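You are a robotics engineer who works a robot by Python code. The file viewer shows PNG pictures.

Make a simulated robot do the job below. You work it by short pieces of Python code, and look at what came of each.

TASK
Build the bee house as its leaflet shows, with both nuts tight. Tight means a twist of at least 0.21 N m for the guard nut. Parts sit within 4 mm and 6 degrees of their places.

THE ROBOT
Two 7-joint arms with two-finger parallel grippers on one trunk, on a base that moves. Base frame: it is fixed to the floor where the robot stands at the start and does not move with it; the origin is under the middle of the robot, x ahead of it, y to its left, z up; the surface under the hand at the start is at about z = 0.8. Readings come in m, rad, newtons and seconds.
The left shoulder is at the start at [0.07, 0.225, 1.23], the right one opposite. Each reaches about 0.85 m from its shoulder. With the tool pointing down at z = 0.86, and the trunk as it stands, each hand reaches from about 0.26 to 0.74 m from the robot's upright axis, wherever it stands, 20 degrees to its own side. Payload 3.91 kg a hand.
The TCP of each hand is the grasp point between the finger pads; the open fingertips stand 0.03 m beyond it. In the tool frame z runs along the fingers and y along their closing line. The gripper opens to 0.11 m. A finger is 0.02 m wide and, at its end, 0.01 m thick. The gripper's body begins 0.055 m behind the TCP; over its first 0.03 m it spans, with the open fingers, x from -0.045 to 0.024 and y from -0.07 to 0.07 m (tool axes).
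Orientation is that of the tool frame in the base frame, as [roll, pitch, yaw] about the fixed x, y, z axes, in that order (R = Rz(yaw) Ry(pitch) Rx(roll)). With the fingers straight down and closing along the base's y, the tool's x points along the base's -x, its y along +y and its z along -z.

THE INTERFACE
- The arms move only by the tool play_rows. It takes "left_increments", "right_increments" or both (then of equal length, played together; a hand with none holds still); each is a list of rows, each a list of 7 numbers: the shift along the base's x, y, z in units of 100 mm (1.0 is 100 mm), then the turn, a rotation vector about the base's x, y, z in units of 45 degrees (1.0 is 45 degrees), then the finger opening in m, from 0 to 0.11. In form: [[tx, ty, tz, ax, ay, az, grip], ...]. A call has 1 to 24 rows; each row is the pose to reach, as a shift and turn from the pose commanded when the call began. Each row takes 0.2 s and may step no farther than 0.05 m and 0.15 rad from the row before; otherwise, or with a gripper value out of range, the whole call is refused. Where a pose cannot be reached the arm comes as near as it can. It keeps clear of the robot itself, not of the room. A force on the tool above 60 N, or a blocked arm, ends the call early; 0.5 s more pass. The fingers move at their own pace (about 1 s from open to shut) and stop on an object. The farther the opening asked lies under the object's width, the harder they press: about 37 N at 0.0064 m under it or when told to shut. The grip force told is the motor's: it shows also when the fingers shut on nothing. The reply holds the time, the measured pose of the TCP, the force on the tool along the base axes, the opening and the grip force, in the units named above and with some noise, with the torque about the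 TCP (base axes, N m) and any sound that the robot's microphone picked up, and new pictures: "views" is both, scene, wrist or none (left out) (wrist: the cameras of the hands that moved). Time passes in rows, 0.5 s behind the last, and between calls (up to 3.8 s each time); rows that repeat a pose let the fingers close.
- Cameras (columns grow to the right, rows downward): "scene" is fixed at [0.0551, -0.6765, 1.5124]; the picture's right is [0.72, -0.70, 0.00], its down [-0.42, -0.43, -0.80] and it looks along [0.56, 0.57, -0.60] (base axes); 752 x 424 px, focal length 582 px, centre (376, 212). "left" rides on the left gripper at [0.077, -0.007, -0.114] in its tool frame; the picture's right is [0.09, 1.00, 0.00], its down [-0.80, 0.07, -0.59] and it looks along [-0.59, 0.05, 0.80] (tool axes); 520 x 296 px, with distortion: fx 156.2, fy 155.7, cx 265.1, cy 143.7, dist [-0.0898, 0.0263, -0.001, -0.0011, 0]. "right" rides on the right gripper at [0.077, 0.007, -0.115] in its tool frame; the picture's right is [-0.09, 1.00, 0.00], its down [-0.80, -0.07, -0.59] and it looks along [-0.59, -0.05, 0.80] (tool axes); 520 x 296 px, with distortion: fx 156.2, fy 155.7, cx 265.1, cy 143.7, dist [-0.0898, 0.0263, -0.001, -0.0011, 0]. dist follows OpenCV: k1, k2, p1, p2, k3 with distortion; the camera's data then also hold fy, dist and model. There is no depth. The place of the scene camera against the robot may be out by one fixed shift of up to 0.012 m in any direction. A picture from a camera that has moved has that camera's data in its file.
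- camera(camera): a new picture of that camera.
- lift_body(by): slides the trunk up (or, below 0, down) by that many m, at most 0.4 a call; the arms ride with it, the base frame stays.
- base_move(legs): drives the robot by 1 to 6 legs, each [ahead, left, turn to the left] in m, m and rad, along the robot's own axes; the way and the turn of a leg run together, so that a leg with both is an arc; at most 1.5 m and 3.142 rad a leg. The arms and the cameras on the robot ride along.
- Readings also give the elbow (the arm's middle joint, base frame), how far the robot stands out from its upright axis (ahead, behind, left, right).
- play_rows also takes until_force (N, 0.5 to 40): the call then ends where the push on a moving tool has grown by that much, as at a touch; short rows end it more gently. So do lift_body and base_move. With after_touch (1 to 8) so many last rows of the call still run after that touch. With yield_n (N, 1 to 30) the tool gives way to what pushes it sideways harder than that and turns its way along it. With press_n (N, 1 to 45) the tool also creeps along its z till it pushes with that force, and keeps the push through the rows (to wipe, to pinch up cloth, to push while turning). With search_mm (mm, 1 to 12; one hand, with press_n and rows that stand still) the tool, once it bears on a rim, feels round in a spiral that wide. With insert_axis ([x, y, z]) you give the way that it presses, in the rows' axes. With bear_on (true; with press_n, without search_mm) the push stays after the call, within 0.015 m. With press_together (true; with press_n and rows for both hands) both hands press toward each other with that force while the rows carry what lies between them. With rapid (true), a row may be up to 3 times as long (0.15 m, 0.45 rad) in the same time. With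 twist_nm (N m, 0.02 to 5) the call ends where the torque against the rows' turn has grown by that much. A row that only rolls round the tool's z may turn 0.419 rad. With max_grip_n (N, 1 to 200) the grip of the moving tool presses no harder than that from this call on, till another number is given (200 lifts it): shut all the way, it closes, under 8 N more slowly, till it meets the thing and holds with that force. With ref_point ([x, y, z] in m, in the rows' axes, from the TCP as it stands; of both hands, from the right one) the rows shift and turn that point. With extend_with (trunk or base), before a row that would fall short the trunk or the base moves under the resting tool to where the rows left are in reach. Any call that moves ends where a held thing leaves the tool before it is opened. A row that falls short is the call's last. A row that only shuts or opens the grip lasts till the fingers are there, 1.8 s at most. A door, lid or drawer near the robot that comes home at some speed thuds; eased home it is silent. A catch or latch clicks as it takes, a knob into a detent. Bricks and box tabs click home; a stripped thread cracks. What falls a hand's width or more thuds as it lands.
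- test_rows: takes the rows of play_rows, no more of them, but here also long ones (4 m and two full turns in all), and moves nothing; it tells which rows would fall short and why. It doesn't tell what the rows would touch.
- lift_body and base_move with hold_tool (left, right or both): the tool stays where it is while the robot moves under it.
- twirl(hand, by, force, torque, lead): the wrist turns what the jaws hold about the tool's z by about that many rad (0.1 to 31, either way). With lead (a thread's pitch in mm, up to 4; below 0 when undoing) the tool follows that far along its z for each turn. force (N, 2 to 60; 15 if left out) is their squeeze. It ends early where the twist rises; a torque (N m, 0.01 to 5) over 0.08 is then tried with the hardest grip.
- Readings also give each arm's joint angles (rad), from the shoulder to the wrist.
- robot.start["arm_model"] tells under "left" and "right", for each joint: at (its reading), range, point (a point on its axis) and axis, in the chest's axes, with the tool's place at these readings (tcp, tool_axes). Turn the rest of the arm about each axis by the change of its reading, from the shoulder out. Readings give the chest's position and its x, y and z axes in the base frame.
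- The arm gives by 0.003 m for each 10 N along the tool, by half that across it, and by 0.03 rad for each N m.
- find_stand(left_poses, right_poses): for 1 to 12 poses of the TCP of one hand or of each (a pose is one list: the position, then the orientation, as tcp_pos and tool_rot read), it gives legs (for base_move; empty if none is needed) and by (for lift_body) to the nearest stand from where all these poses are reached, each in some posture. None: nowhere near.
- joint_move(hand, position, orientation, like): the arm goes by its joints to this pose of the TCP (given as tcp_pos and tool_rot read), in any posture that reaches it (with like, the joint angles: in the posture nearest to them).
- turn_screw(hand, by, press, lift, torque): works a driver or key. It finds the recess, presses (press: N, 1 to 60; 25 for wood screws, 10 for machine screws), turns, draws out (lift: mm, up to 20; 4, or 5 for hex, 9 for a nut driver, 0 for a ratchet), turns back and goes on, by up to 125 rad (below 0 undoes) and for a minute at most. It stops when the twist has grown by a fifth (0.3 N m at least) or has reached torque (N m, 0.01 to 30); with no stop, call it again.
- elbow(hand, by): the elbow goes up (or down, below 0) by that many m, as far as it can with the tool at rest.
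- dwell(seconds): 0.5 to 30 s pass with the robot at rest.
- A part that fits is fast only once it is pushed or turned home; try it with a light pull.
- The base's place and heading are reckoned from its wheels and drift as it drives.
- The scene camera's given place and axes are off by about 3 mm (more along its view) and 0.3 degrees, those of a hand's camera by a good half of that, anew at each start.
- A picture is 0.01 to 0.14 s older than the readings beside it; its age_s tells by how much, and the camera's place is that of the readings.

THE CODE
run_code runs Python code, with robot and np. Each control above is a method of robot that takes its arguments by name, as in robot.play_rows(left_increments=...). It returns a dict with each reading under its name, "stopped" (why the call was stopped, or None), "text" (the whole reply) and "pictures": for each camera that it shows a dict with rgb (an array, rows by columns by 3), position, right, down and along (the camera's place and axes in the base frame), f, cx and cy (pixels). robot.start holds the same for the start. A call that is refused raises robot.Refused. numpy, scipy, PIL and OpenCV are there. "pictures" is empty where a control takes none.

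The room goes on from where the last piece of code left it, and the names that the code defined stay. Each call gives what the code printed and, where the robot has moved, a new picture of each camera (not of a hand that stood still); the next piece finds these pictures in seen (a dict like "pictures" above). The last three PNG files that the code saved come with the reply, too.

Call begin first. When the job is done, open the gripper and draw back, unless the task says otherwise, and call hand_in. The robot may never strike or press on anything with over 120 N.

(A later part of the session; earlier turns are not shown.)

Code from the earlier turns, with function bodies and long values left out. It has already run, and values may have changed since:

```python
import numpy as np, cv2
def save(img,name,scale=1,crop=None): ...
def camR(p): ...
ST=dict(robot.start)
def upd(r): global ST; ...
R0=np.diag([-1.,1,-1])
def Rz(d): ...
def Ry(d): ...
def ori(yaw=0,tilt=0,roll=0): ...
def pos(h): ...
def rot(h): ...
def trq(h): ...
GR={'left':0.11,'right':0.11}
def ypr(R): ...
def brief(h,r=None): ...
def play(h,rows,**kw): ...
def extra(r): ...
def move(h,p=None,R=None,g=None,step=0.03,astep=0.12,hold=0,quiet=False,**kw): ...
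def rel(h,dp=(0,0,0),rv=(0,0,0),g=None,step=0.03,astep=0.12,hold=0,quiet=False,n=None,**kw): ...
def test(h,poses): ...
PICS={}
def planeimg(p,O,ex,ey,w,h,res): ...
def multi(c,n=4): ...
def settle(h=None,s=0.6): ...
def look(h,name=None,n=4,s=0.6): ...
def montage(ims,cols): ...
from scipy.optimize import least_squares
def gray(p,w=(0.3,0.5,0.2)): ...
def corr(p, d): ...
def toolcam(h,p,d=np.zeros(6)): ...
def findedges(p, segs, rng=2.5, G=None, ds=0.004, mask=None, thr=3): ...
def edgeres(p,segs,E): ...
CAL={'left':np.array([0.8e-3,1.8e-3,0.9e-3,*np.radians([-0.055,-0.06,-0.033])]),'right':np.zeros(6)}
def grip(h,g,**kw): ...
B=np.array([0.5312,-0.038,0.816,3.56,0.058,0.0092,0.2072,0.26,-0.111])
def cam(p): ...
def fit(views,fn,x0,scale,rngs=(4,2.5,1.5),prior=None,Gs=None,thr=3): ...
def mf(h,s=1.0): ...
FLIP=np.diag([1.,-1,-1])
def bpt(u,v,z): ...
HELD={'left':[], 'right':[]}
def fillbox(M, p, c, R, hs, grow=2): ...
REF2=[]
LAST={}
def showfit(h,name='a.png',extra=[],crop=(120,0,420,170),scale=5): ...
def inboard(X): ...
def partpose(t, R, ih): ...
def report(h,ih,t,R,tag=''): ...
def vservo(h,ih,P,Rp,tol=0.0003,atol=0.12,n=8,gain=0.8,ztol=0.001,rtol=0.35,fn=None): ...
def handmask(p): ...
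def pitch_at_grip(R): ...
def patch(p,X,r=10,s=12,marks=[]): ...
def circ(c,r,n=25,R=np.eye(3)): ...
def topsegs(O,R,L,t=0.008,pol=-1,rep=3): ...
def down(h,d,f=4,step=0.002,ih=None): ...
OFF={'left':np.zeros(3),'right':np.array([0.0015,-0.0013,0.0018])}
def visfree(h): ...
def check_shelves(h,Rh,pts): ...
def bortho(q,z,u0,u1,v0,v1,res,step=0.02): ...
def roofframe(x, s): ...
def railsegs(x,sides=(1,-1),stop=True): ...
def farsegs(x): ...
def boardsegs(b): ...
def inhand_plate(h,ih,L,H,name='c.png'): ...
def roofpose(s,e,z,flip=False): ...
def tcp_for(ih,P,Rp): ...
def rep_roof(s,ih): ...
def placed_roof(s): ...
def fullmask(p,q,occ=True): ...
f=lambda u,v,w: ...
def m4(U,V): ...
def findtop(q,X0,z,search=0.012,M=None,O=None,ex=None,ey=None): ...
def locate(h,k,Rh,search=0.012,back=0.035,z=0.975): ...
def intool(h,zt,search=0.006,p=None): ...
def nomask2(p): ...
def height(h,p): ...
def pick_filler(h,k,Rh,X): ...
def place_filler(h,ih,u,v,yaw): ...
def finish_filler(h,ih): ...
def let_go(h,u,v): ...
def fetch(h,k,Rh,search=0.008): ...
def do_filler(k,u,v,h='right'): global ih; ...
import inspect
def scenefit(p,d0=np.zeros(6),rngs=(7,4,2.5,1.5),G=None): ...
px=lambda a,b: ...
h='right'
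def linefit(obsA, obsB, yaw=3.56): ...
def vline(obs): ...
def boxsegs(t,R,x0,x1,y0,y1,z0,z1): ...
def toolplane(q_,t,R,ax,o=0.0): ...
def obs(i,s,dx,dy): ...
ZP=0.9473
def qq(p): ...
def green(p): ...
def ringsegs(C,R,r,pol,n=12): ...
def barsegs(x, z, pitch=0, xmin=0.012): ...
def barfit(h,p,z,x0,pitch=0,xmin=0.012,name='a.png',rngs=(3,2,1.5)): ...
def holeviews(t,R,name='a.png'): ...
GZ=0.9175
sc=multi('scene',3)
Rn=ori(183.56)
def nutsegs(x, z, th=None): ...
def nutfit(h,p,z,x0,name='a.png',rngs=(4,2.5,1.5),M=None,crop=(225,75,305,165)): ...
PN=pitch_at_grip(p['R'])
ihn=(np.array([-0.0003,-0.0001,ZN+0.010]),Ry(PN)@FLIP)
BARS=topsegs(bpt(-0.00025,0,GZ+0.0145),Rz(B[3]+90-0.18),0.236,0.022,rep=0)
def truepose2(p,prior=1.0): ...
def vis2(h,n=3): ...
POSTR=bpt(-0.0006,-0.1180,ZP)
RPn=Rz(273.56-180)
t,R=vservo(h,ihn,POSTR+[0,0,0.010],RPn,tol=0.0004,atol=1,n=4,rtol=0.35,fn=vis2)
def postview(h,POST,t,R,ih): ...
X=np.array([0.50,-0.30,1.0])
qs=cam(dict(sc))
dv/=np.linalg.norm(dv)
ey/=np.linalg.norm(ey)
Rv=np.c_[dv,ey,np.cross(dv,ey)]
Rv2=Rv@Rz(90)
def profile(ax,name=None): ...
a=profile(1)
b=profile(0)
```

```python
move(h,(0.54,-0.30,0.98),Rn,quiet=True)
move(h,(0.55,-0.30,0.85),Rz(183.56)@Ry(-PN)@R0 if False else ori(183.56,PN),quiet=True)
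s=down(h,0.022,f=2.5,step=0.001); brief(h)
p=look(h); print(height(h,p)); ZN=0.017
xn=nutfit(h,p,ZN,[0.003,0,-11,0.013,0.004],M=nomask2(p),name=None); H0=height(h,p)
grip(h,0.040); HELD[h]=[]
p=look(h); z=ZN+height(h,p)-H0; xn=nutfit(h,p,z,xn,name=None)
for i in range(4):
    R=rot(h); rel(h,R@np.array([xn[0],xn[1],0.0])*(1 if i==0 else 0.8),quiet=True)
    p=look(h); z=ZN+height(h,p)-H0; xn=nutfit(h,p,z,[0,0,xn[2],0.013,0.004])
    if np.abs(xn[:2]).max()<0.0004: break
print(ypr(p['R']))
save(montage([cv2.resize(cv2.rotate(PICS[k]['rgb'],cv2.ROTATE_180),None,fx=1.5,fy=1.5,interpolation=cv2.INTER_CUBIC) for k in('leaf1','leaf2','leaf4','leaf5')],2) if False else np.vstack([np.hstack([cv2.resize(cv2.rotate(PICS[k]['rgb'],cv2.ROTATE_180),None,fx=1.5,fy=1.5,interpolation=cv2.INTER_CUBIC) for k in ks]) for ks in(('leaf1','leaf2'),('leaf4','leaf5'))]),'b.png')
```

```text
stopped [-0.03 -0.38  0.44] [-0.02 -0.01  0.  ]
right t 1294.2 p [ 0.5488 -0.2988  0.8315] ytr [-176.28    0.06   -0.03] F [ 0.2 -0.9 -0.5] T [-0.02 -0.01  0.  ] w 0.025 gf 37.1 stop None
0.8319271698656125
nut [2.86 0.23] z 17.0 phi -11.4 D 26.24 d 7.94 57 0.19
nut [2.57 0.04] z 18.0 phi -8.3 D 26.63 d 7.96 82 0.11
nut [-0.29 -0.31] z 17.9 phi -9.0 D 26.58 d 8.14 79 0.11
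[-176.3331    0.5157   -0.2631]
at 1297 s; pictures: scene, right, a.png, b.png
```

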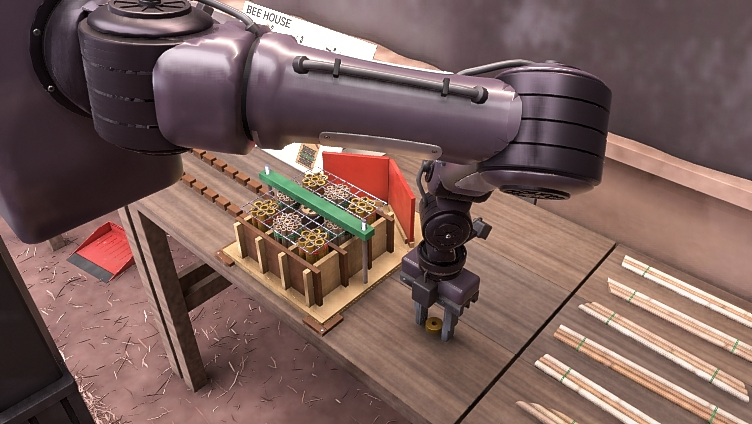

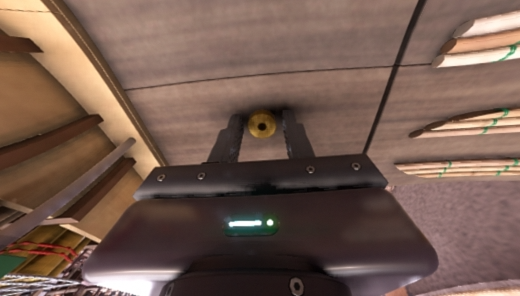

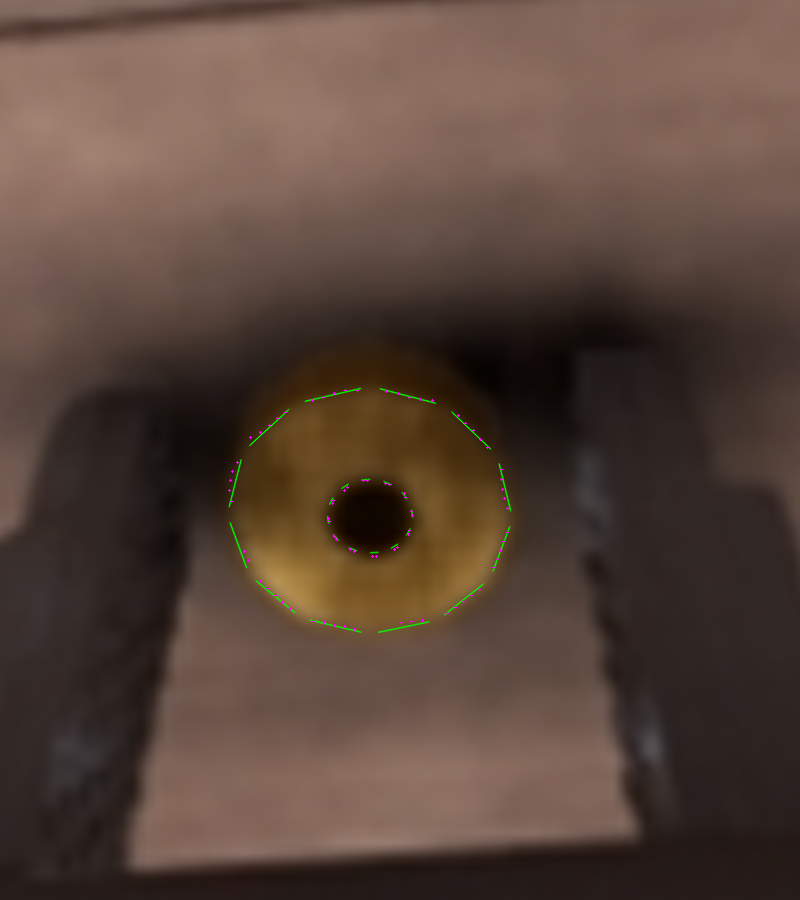

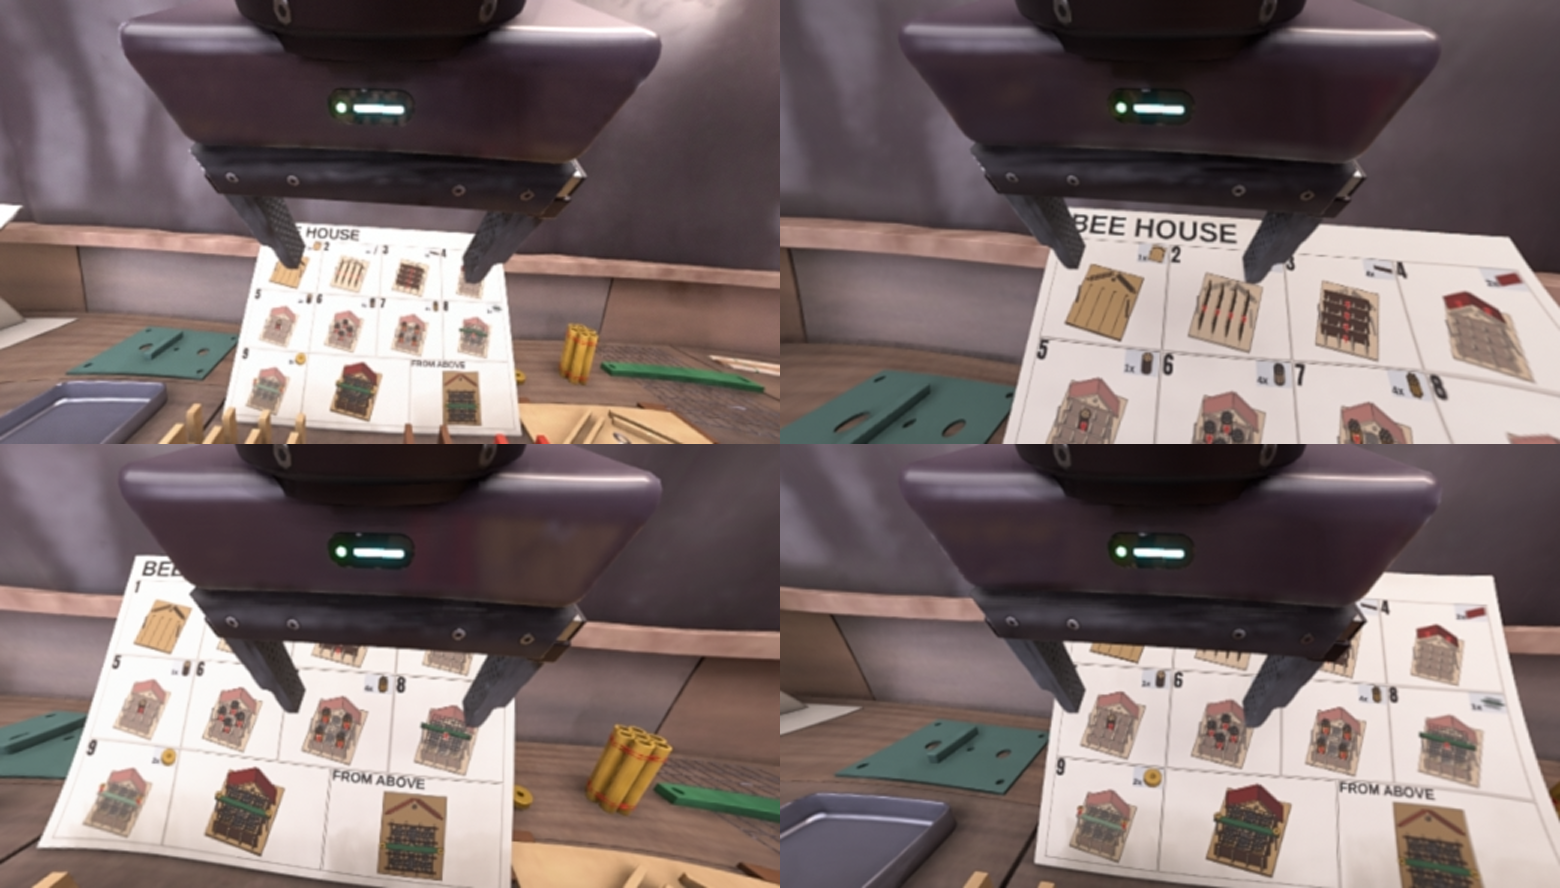

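```python
grip(h,0.033); grip(h,0.0,max_grip_n=200); rel(h,hold=1,quiet=True); brief(h)
p=look(h); ZN=0.017+0.5*(height(h,p)-H0); print(ZN,ypr(p['R'])); PN=pitch_at_grip(p['R'])
xn=nutfit(h,p,ZN,xn,M=nomask2(p),name='b.png')
r=rel(h,(0,0,0.03),until_force=6,quiet=True); r=rel(h,(0.0,0,0.12),quiet=True)
move(h,X,Rv,quiet=True); a=profile(1)
move(h,X,Rv@Rz(45),quiet=True); move(h,X,Rv2); b=profile(0)
save(np.hstack([a,b]),'a.png')
p=look(h); xn2=nutfit(h,p,ZN,xn,M=nomask2(p),name=None)
```

```text
right t 1299.1 p [ 0.5522 -0.2977  0.8334] ytr [-176.39    0.4    -0.03] F [ 1.4 -0.3  0.4] T [ 0.   -0.01  0.01] w 0.0248 gf 36.7 stop None
0.017723765150756507 [-176.3904    0.4011   -0.034 ]
nut [-0.28  0.1 ] z 17.7 phi -8.2 D 25.98 d 8.19 57 0.16
right t 1309.3 p [ 0.5013 -0.3005  1.0014] ytr [130.04  -0.11  40.89] F [0.7 0.2 0.6] T [-0.03  0.    0.  ] w 0.0248 gf 36.9 stop None
  >> right joints allow a turn about the tool's z of: [2.443, -3.316]
nut [-0.46  0.45] z 17.7 phi -12.1 D 26.17 d 8.14 67 0.19
at 1310 s; pictures: scene, right, b.png, a.png
```

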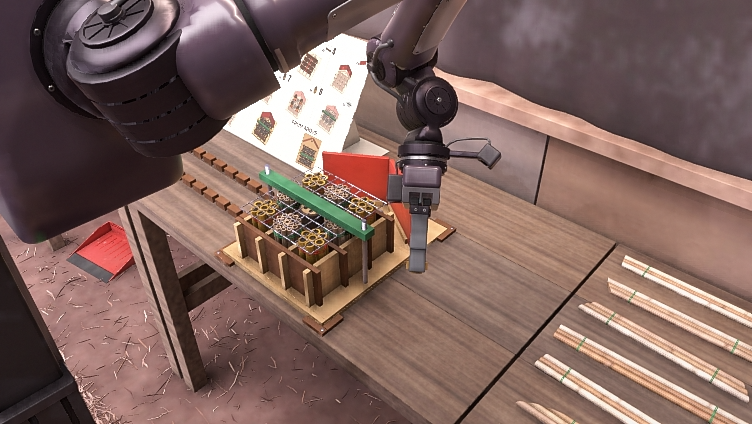

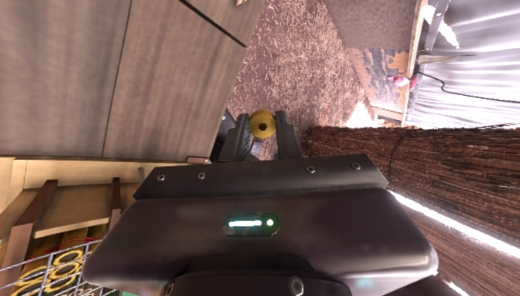

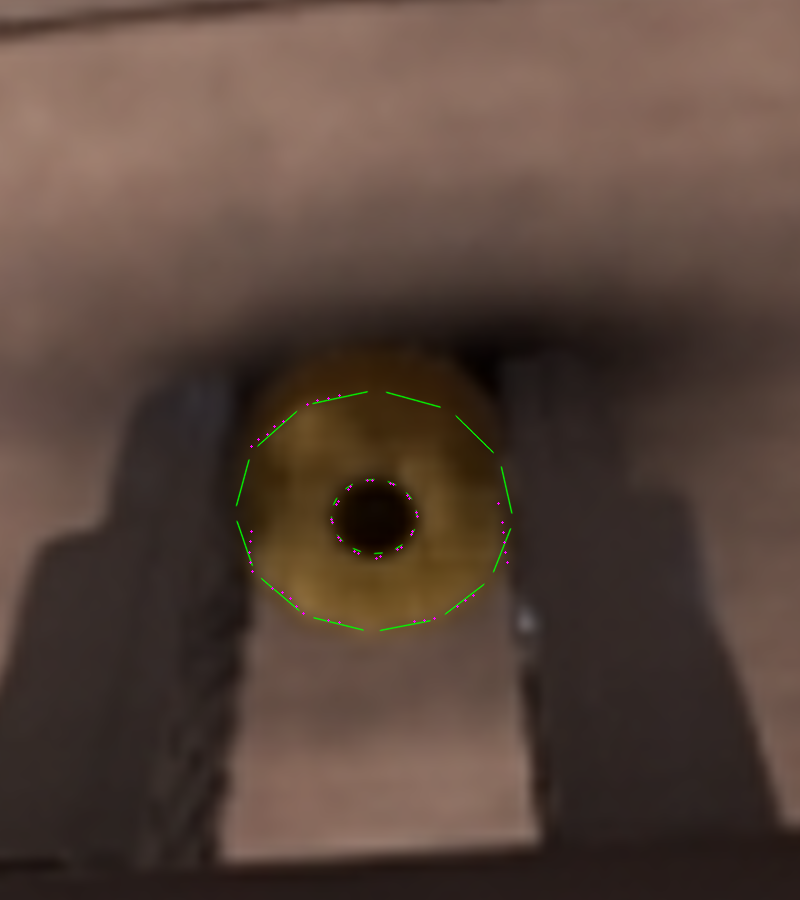

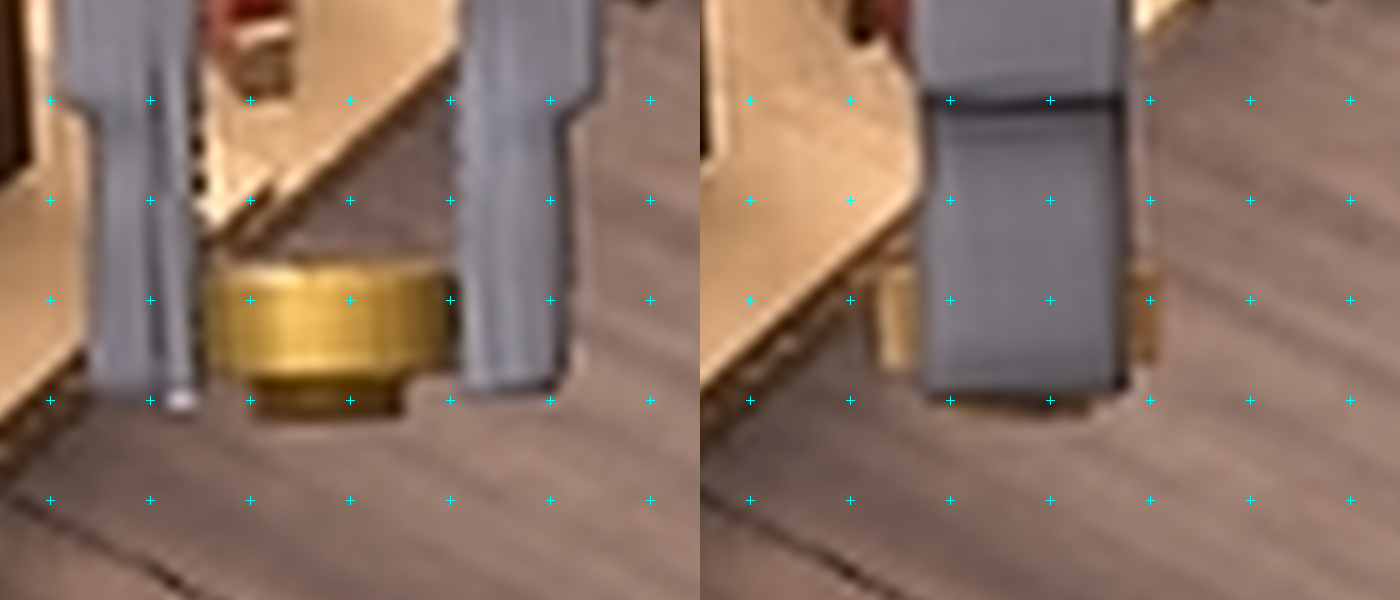

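```python
ihn=(np.array([-0.0003,0.0001,0.0325]),Ry(PN*0.5)@FLIP)
HELD[h]=[(np.array([0,0,0.0245]),np.eye(3),(0.0135,0.0135,0.008))]
move(h,(0.52,-0.26,1.03),ori(183),quiet=True); move(h,bpt(0,-0.1177,1.02),ori(228),quiet=True); move(h,bpt(0,-0.1177,1.0),ori(273.56),quiet=True)
t,R=vservo(h,ihn,POSTR+[0,0,0.016],RPn,tol=0.0005,atol=1,n=3,rtol=0.35,fn=vis2)
def postview(h,POST,t,R,ih,name='b.png'):
    q=LAST[h]['q']; Pn,Rn_=partpose(t,R,ih); base=np.r_[POST[:2],GZ+0.0145]
    a=patch(q,POST,25,10,[circ(base,0.004),circ(base,0.005),circ(Pn+[0,0,0.005],0.0133),circ(Pn+[0,0,0.015],0.0133),circ(Pn+[0,0,0.015],0.004)])
    sc=multi('scene',4); sc['cam']='scene'; qs=cam(sc)
    b=patch(qs,POST,25,10,[circ(POST,0.003),circ(base,0.004),circ(Pn+[0,0,0.005],0.0133),circ(Pn+[0,0,0.015],0.0133),circ(Pn+[0,0,0.015],0.004)])
    save(np.vstack([np.hstack([patch(q,POST,25,10),patch(qs,POST,25,10)]),np.hstack([a,b])]),name)
postview(h,POSTR,t,R,ihn,'a.png')
t,R=vservo(h,ihn,POSTR+[0,0,0.004],RPn,tol=0.0003,atol=1,n=5,rtol=0.35,gain=0.7,fn=vis2)
postview(h,POSTR,t,R,ihn)
```

```text
err [-0.09  0.29 -7.81] [-0.19  0.04  0.39]
  err [0.09 1.4  1.02] [-0.08  0.22 -0.17]
  err [ 0.07 -0.45 -0.69] [ 0.    0.22 -0.1 ]
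  err [ -0.02  -0.18 -11.98] [ 0.01  0.08 -0.1 ]
  err [0.1  0.43 0.26] [-0.04  0.04 -0.15]
  err [0.22 0.48 0.41] [-0.05  0.01 -0.15]
  err [-0.24  0.26 -0.91] [ 0.33 -0.46  0.22]
  err [ 0.04 -0.93 -0.8 ] [-0.03 -0.24  0.28]
  err [0.36 0.33 0.98] [ 0.    0.25 -0.06]
at 1325 s; pictures: scene, right, a.png, b.png
```

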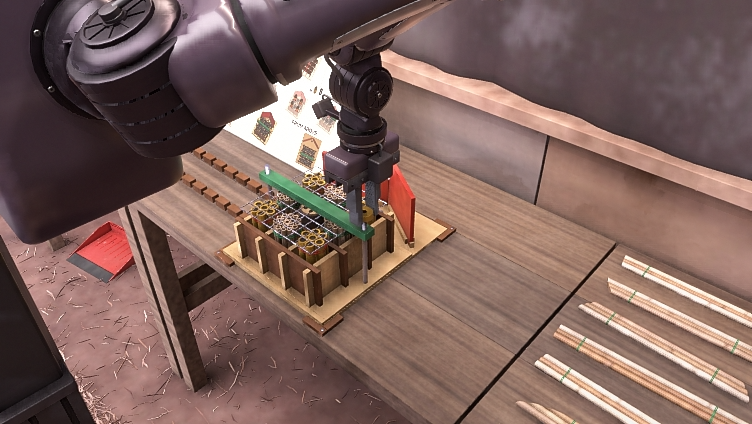

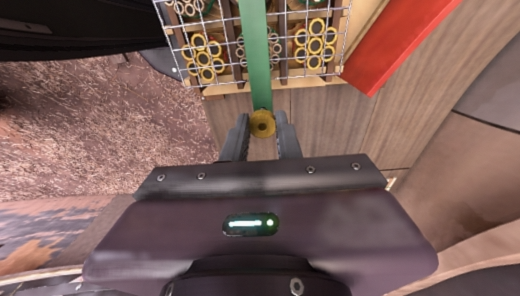

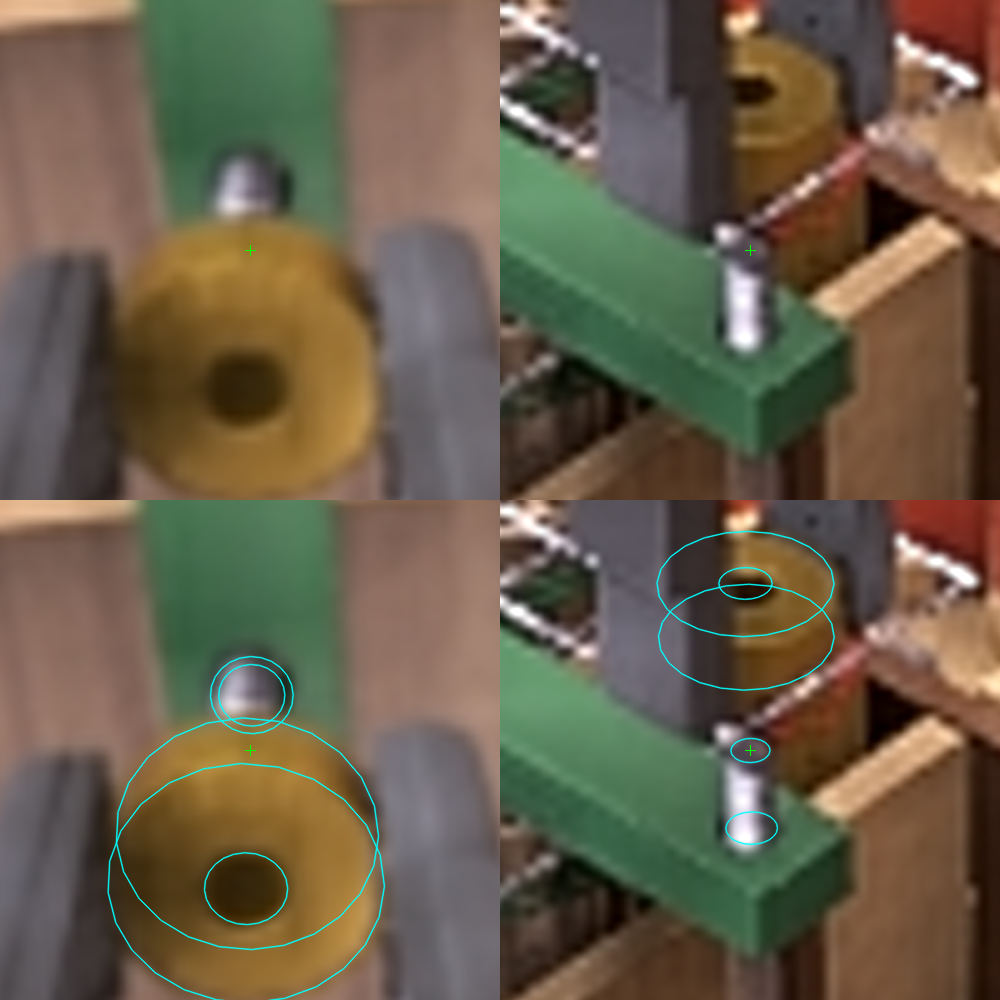

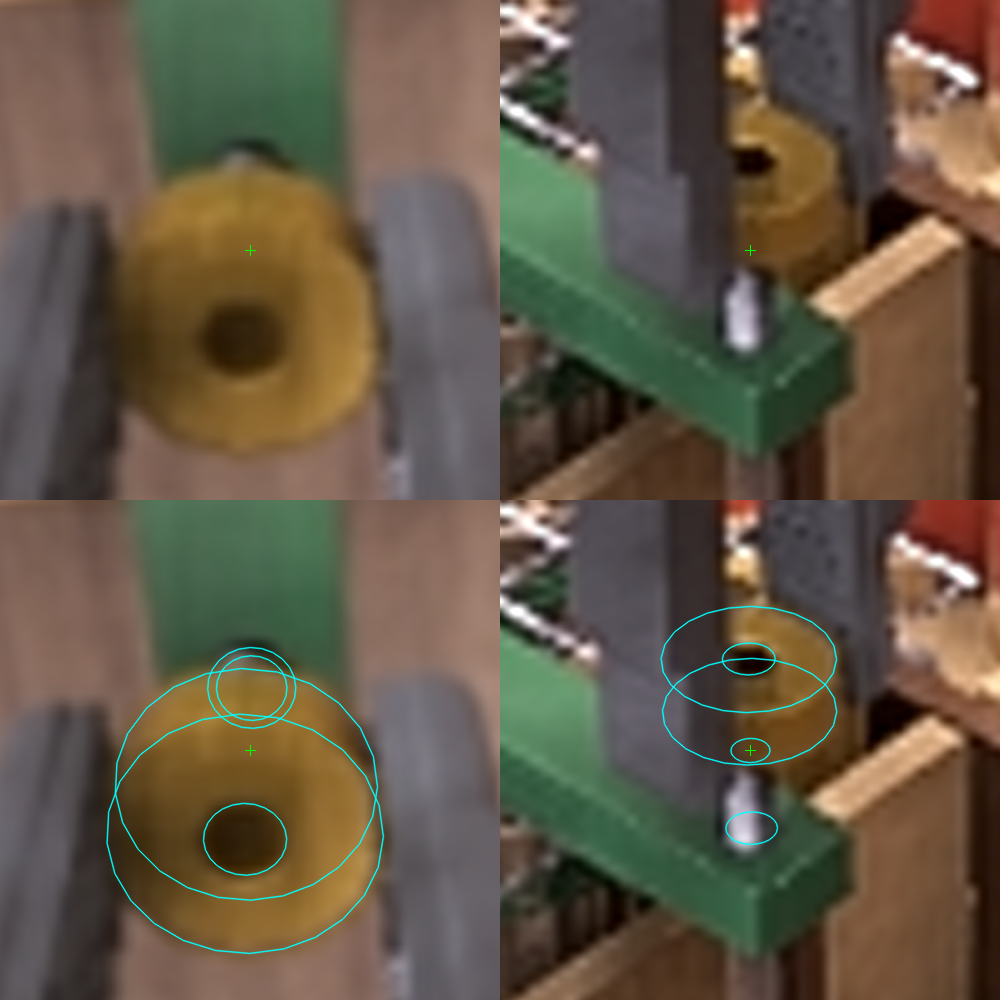

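```python
print(mf(h),trq(h))
s=down(h,0.010,f=3,step=0.0005)
t,R=vis2(h); report(h,ihn,t,R); postview(h,POSTR,t,R,ihn); print(ST['text'] if 'text' in ST else '')
```

```text
[ 0.08  0.09 -0.66] [-0.01  0.01 -0.01]
free [-0.06 -0.21 -0.7 ] [-0.01  0.    0.03]
 part uvz [  -0.91 -118.45  941.07] rot [90.14  0.08 -0.33]
taken
at 1332 s; pictures: scene, right, b.png
```

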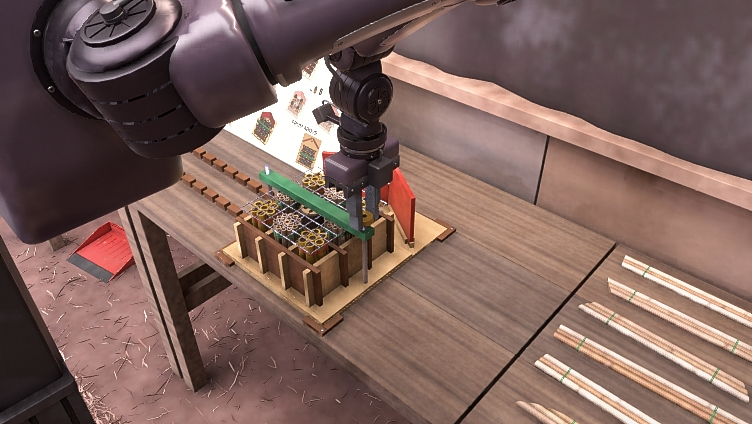

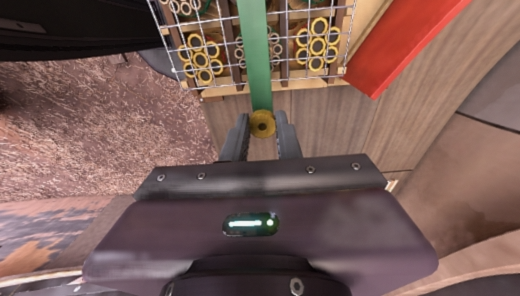

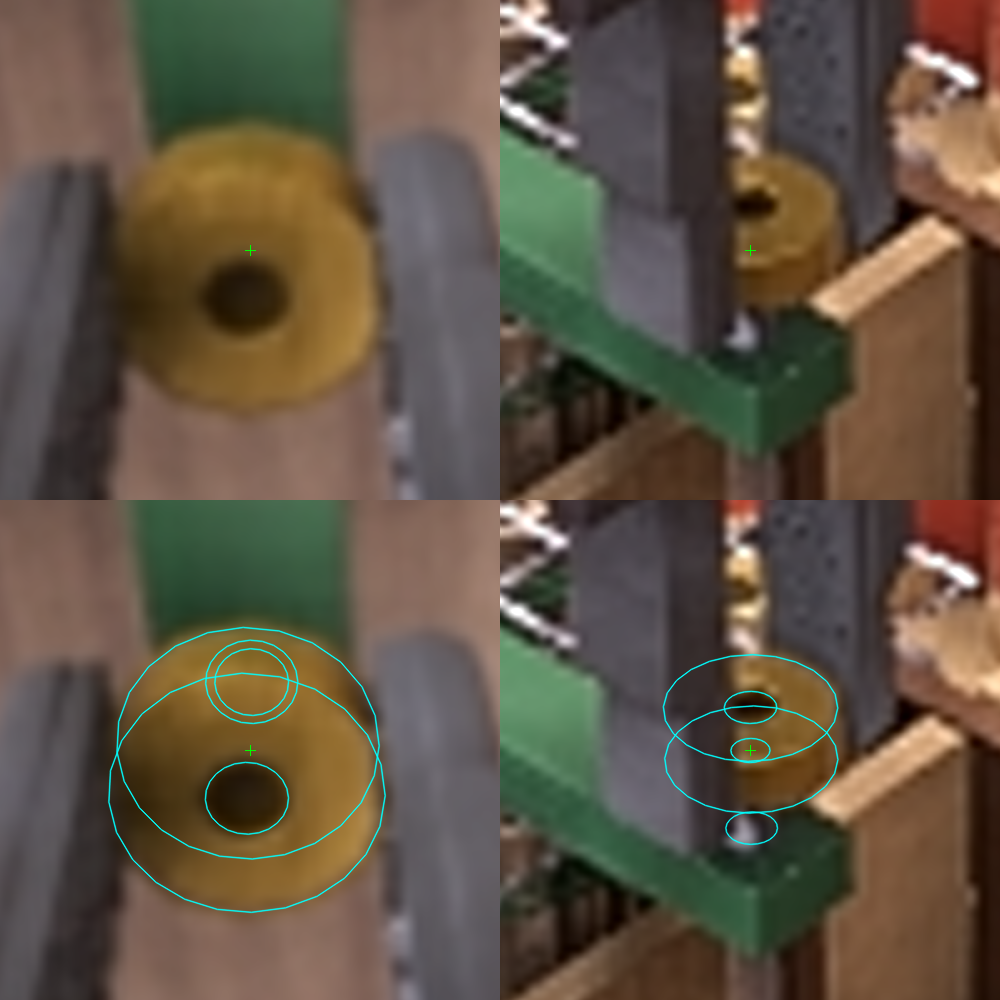

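```python
s=down(h,0.010,f=3,step=0.0005)
t,R=vis2(h); report(h,ihn,t,R); postview(h,POSTR,t,R,ihn); brief(h)
```

```text
stopped [-0.88 -0.18 -0.34] [ 0.01  0.05 -0.01]
 part uvz [  -1.25 -118.2   936.46] rot [90.06  0.01  0.02]
right t 1336.2 p [ 0.5387 -0.1556  0.9669] ytr [-86.44   0.29   0.03] F [-1.3 -0.3 -1.1] T [0.01 0.05 0.01] w 0.0248 gf 37.5 stop None
at 1336 s; pictures: scene, right, b.png
```

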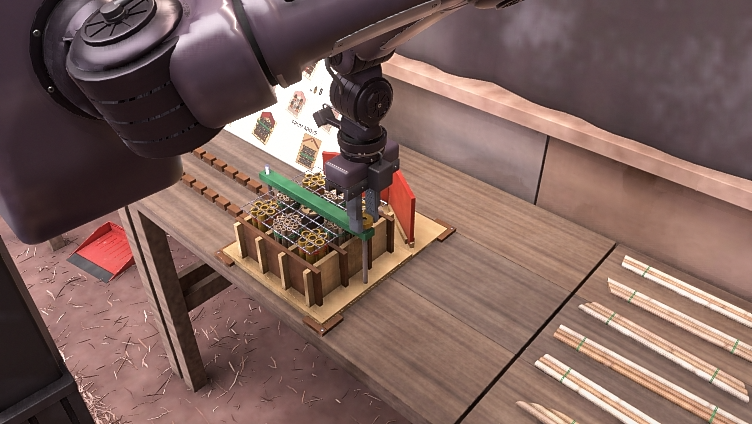

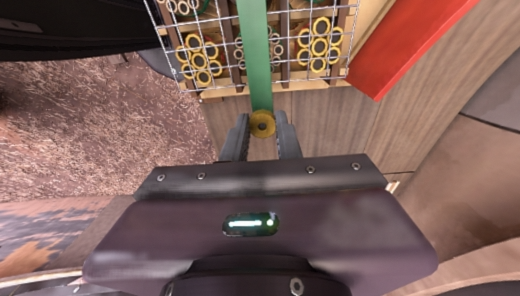

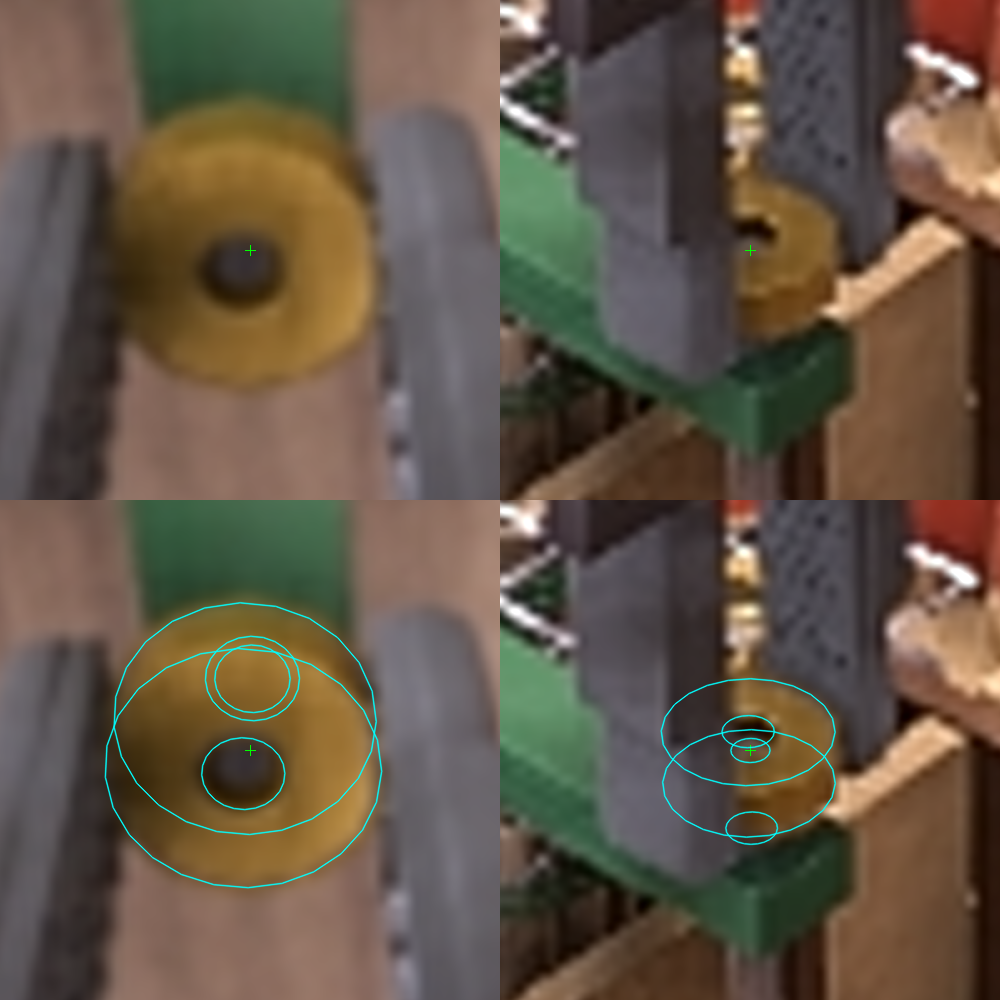

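```python
def roll(h,ang,step=0.2,dz=0,hold=0,**kw):
    z=rot(h)[:,2]; n=int(np.ceil(abs(ang)/step))
    rows=[[float(a) for a in np.r_[z*dz*10*(i+1)/n,z*ang*(i+1)/n/(np.pi/4),GR[h]]] for i in range(n)]; rows+=[rows[-1]]*hold
    r=play(h,rows,**kw); brief(h); extra(r); return r
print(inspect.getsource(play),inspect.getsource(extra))
r=rel(h,hold=5,press_n=4); print(mf(h),trq(h)); t,R=vis2(h); report(h,ihn,t,R); z0=t[2]
r=roll(h,2.36,press_n=4,twist_nm=0.15); print(mf(h),trq(h)); t,R=vis2(h); report(h,ihn,t,R); print((t[2]-z0)*1e3)
postview(h,POSTR,t,R,ihn)
```

```text
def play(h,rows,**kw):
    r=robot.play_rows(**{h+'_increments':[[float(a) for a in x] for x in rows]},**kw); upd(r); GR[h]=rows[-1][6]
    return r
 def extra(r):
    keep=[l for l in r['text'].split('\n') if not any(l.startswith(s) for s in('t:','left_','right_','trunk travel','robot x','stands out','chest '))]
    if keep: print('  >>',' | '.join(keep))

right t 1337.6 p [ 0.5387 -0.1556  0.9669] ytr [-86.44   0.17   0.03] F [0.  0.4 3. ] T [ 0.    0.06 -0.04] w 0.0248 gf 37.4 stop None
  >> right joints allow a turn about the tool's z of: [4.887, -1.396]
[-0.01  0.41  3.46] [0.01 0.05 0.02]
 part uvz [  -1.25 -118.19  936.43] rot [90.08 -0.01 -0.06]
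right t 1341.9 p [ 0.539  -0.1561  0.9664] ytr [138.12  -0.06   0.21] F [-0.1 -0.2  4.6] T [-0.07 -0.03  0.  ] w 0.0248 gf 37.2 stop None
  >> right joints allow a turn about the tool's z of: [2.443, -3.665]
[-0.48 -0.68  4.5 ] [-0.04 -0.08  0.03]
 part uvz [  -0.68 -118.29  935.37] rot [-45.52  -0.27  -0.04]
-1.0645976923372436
at 1343 s; pictures: scene, right, b.png
```

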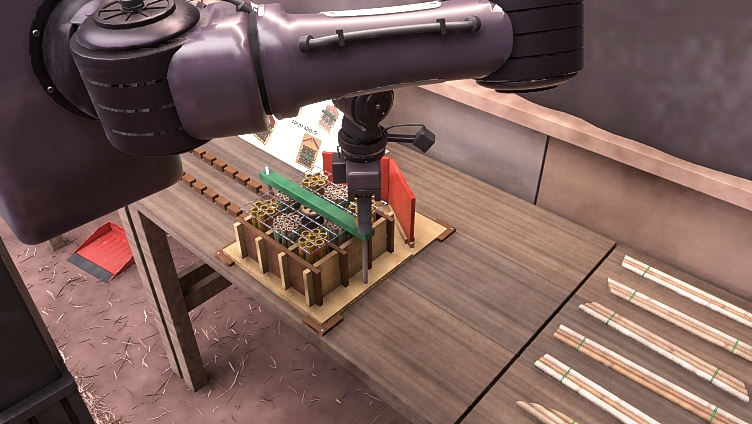

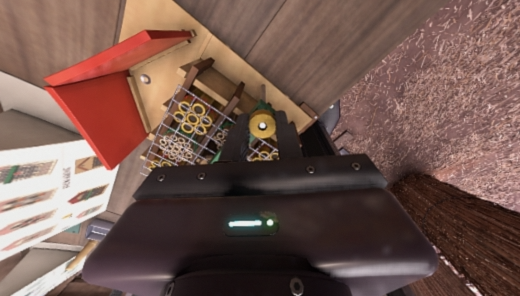

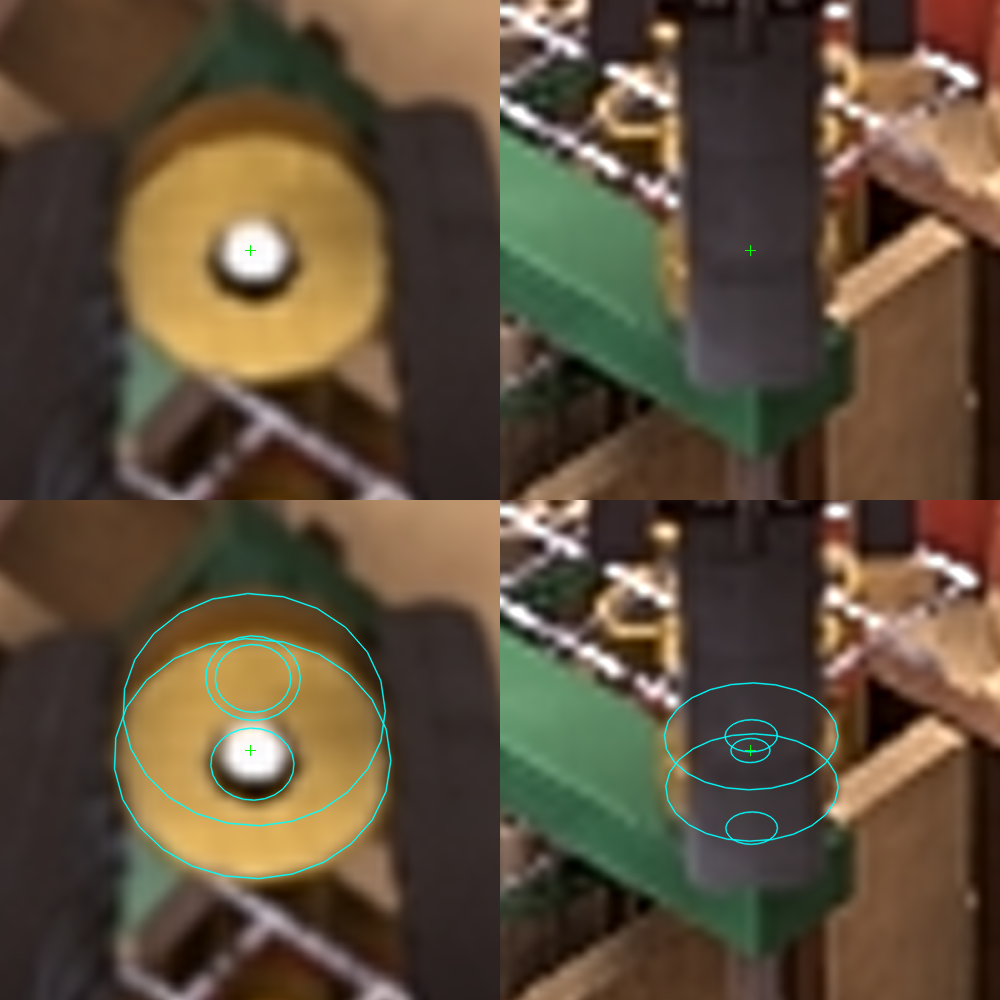

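```python
z1=t[2]
r=roll(h,1.57,press_n=4,twist_nm=0.15); print(mf(h),trq(h)); t,R=vis2(h); report(h,ihn,t,R); print((t[2]-z1)*1e3)
r=rel(h,(0,0,0.004),n=8,until_force=7); print(mf(h),trq(h)); t,R=vis2(h); report(h,ihn,t,R)
p=LAST[h]; nutfit(h,p,ZN,xn,M=nomask2(p))
```

```text
right t 1345.5 p [ 0.5395 -0.1551  0.9659] ytr [48.22 -0.57 -0.21] F [-1.1  0.8  2.1] T [0.09 0.13 0.05] w 0.0248 gf 36.7 stop None
  >> right joints allow a turn about the tool's z of: [0.873, -5.236]
[-0.9  -0.91  1.58] [ 0.07  0.07 -0.01]
 part uvz [  -0.39 -117.65  934.76] rot [-135.1    -0.95    0.2 ]
-0.60732977026412
right t 1348.3 p [ 0.5395 -0.1551  0.9659] ytr [48.39 -0.69 -0.21] F [-0.2 -1.  -2.3] T [0.08 0.1  0.03] w 0.0248 gf 37.2 stop stopped in row 4 (right hand): the force on the tool changed by as much as was asked; the commanded pose now lies on the row's line, as far along as the tool got
  >> right joints allow a turn about the tool's z of: [0.873, -5.236] | stopped in row 4 (right hand): the force on the tool changed by as much as was asked; the commanded pose now lies on the row's line, as far along as the tool got
[-1.09 -1.09 -1.95] [0.05 0.08 0.03]
 part uvz [  -0.39 -117.62  934.74] rot [-135.06   -0.96    0.22]
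nut [0.11 0.33] z 17.7 phi -3.9 D 26.64 d 9.3 51 0.15
at 1350 s; pictures: scene, right, a.png
```

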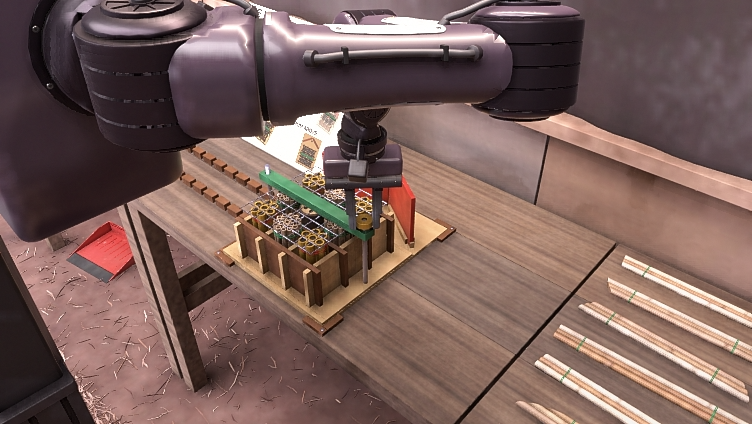

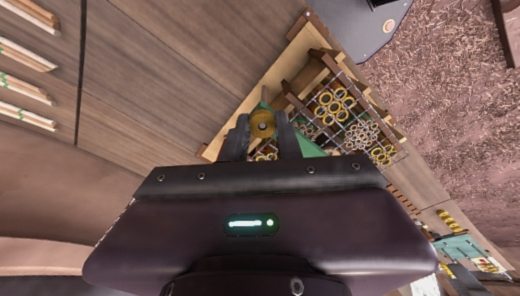

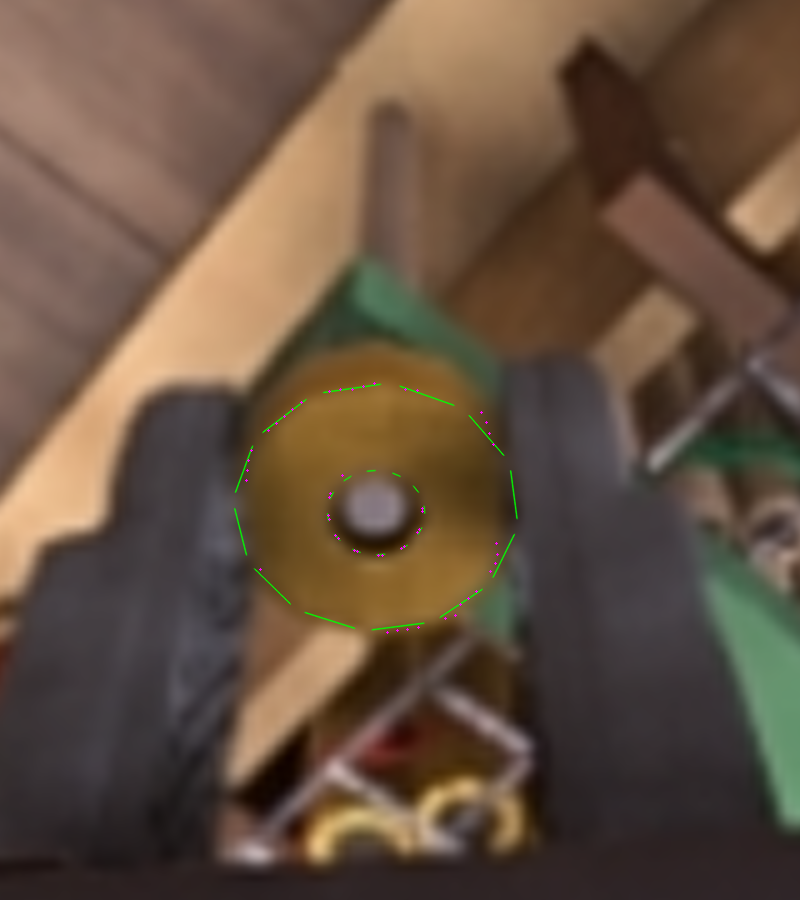

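```python
rel(h,(0,0,-0.0006),quiet=True); grip(h,0.036); print(mf(h))
roll(h,-1.57); 
ihn0=(np.array([0,0,0.0325]),FLIP)
POSTR=bpt(-0.0008,-0.1181,ZP)
t,R=vservo(h,ihn0,np.r_[POSTR[:2],0.9352],Rz(138.56-180),tol=0.0003,atol=2,n=4,rtol=0.3,gain=0.7,fn=vis2)
p=LAST[h]; nutfit(h,p,t[2]-(0.9347+0.015),xn)
r=robot.twirl(hand=h,by=4.5,force=15,torque=0.05,lead=2.0); upd(r); print(r['text'])
```

```text
[-0.22  0.13  0.03]
right t 1354.1 p [ 0.5392 -0.1554  0.9659] ytr [138.63  -0.34   0.32] F [ 0.4 -0.2 -0.6] T [0.01 0.04 0.02] w 0.036 gf 0.0 stop None
  >> right joints allow a turn about the tool's z of: [2.443, -3.665]
  err [-0.22 -0.28  1.13] [0.35 0.23 0.2 ]
  err [-0.27 -0.22  0.64] [ 0.09 -0.09  0.21]
nut [0.63 0.3 ] z 17.4 phi -8.7 D 26.12 d 9.3 63 0.1
t: 1374.0
left_tcp_pos: [0.5005, 0.3289, 1.0234]
left_tool_rot: [3.135, 0.004, -0.178]
left_contact_force: [0.2, 0.2, 0.3]
left_mean force: [-0.21, 0.16, 0.04]
left_ft_torque: [-0.01, -0.02, 0.02]
left_grip_width: 0.1101
left_grasp_force: 0.0
left_joint angles: [1.932, 1.499, -2.056, 2.169, -1.45, -0.044, -1.093]
left_elbow: [0.2632, 0.4892, 1.3205]
right_tcp_pos: [0.5401, -0.1549, 0.9659]
right_tool_rot: [3.136, -0.007, -2.089]
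right_contact_force: [-0.1, 0.4, -0.3]
right_mean force: [0.01, -0.07, -0.42]
right_ft_torque: [0.03, 0.0, 0.0]
right_grip_width: 0.0405
right_grasp_force: 0.2
right_joint angles: [1.358, 0.681, -1.634, 1.991, -1.461, -0.229, 1.826]
right_elbow: [0.468, -0.4287, 1.2638]
trunk travel left (down, up): [-0.816, 0.124]
robot x, y, heading: [0.1522, -0.0327, 0.005]
stands out: [0.455, 0.265, 0.593, 0.462]
chest position: [0.16, -0.0327, 1.3172]
chest axes: [[1.0, 0.0044, -0.0033], [-0.0044, 1.0, -0.001], [0.0033, 0.001, 1.0]]
fingers rolled: 4.503
strokes: 3
at 1374 s; pictures: scene, right, a.png
```

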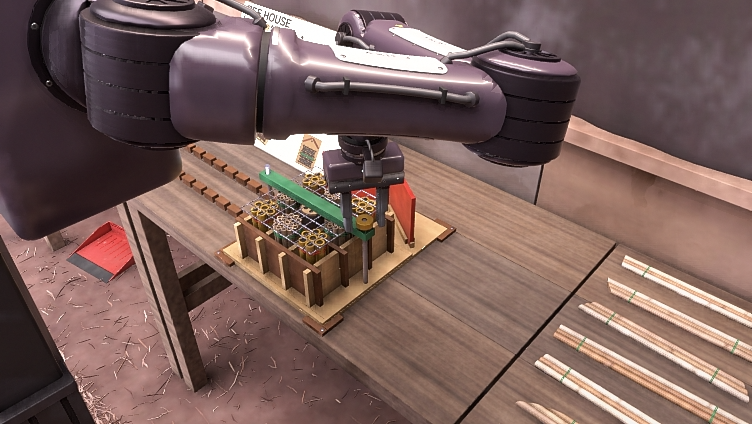

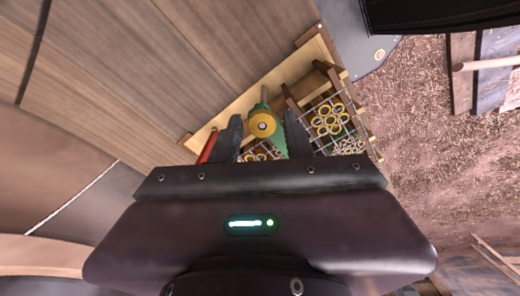

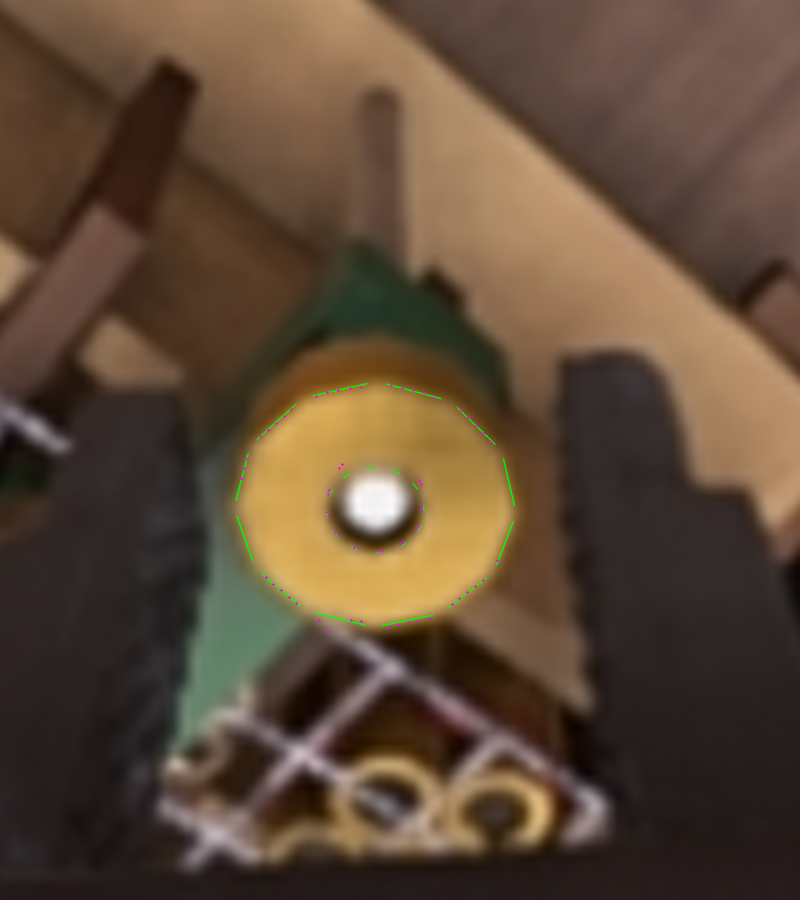

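```python
GR[h]=0.0405; HELD[h]=[]
r=rel(h,(0,0,0.04),until_force=4,quiet=True)
r=robot.elbow(hand=h,by=0.08); upd(r); print(ST['right_joint angles'])
def nutworld(views,x0):
    # x=[x,y,z,phi,R]
    def fn(x):
        return [(a,b,n,pl_) for a,b,n,pl_ in nutsegs([x[0],x[1],x[3],x[4],0.004],x[2])[:12]]
    x,Es,m=fit(views,fn,x0,[1e-3,1e-3,1e-3,10,1e-3],rngs=(2.5,1.5),Gs=[gray(v,(0.7,0.7,-0.6)) for v in views],thr=6)
    print('nut top',np.round(inboard(x[:3])*1e3,2),'phi',round(x[3],1),'D',round(x[4]*2e3,2),[len(e) for e in Es],round(m,2)); return x
def nutviews(POST,poses):
    V=[]
    for d,yaw in poses:
        move(h,np.r_[POST[:2],0]+Rz(B[3])@np.array(d)-OFF[h],ori(yaw),quiet=True); vis2(h); V.append(LAST[h]['q'])
    return V
def nutshow(V,POST,zt,name='a.png'):
    sc=multi('scene',4); sc['cam']='scene'; VV=V+[cam(sc)]; C=np.r_[POST[:2],zt]
    save(np.vstack([np.hstack([patch(q,C,22,8,m) for q in VV]) for m in([],[circ(C,0.0133),circ(C-[0,0,0.01],0.0133),circ(POST,0.003)])]),name)
grip(h,0.07)
V=nutviews(POSTR,[((0,0.03,1.0),93.56),((0.0,0.0,1.0),138.56),((0.02,0.06,1.0),138.56)])
x=nutworld(V,np.r_[POSTR[:2],0.9483,0,0.0131]); nutshow(V,POSTR,x[2])
```

```text
[1.861, 0.6, -2.08, 2.101, -1.161, 0.04, 1.969]
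nut top [  -1.15 -118.46  949.13] phi 7.3 D 26.43 [24, 24, 24] 0.09
at 1384 s; pictures: scene, right, a.png
```

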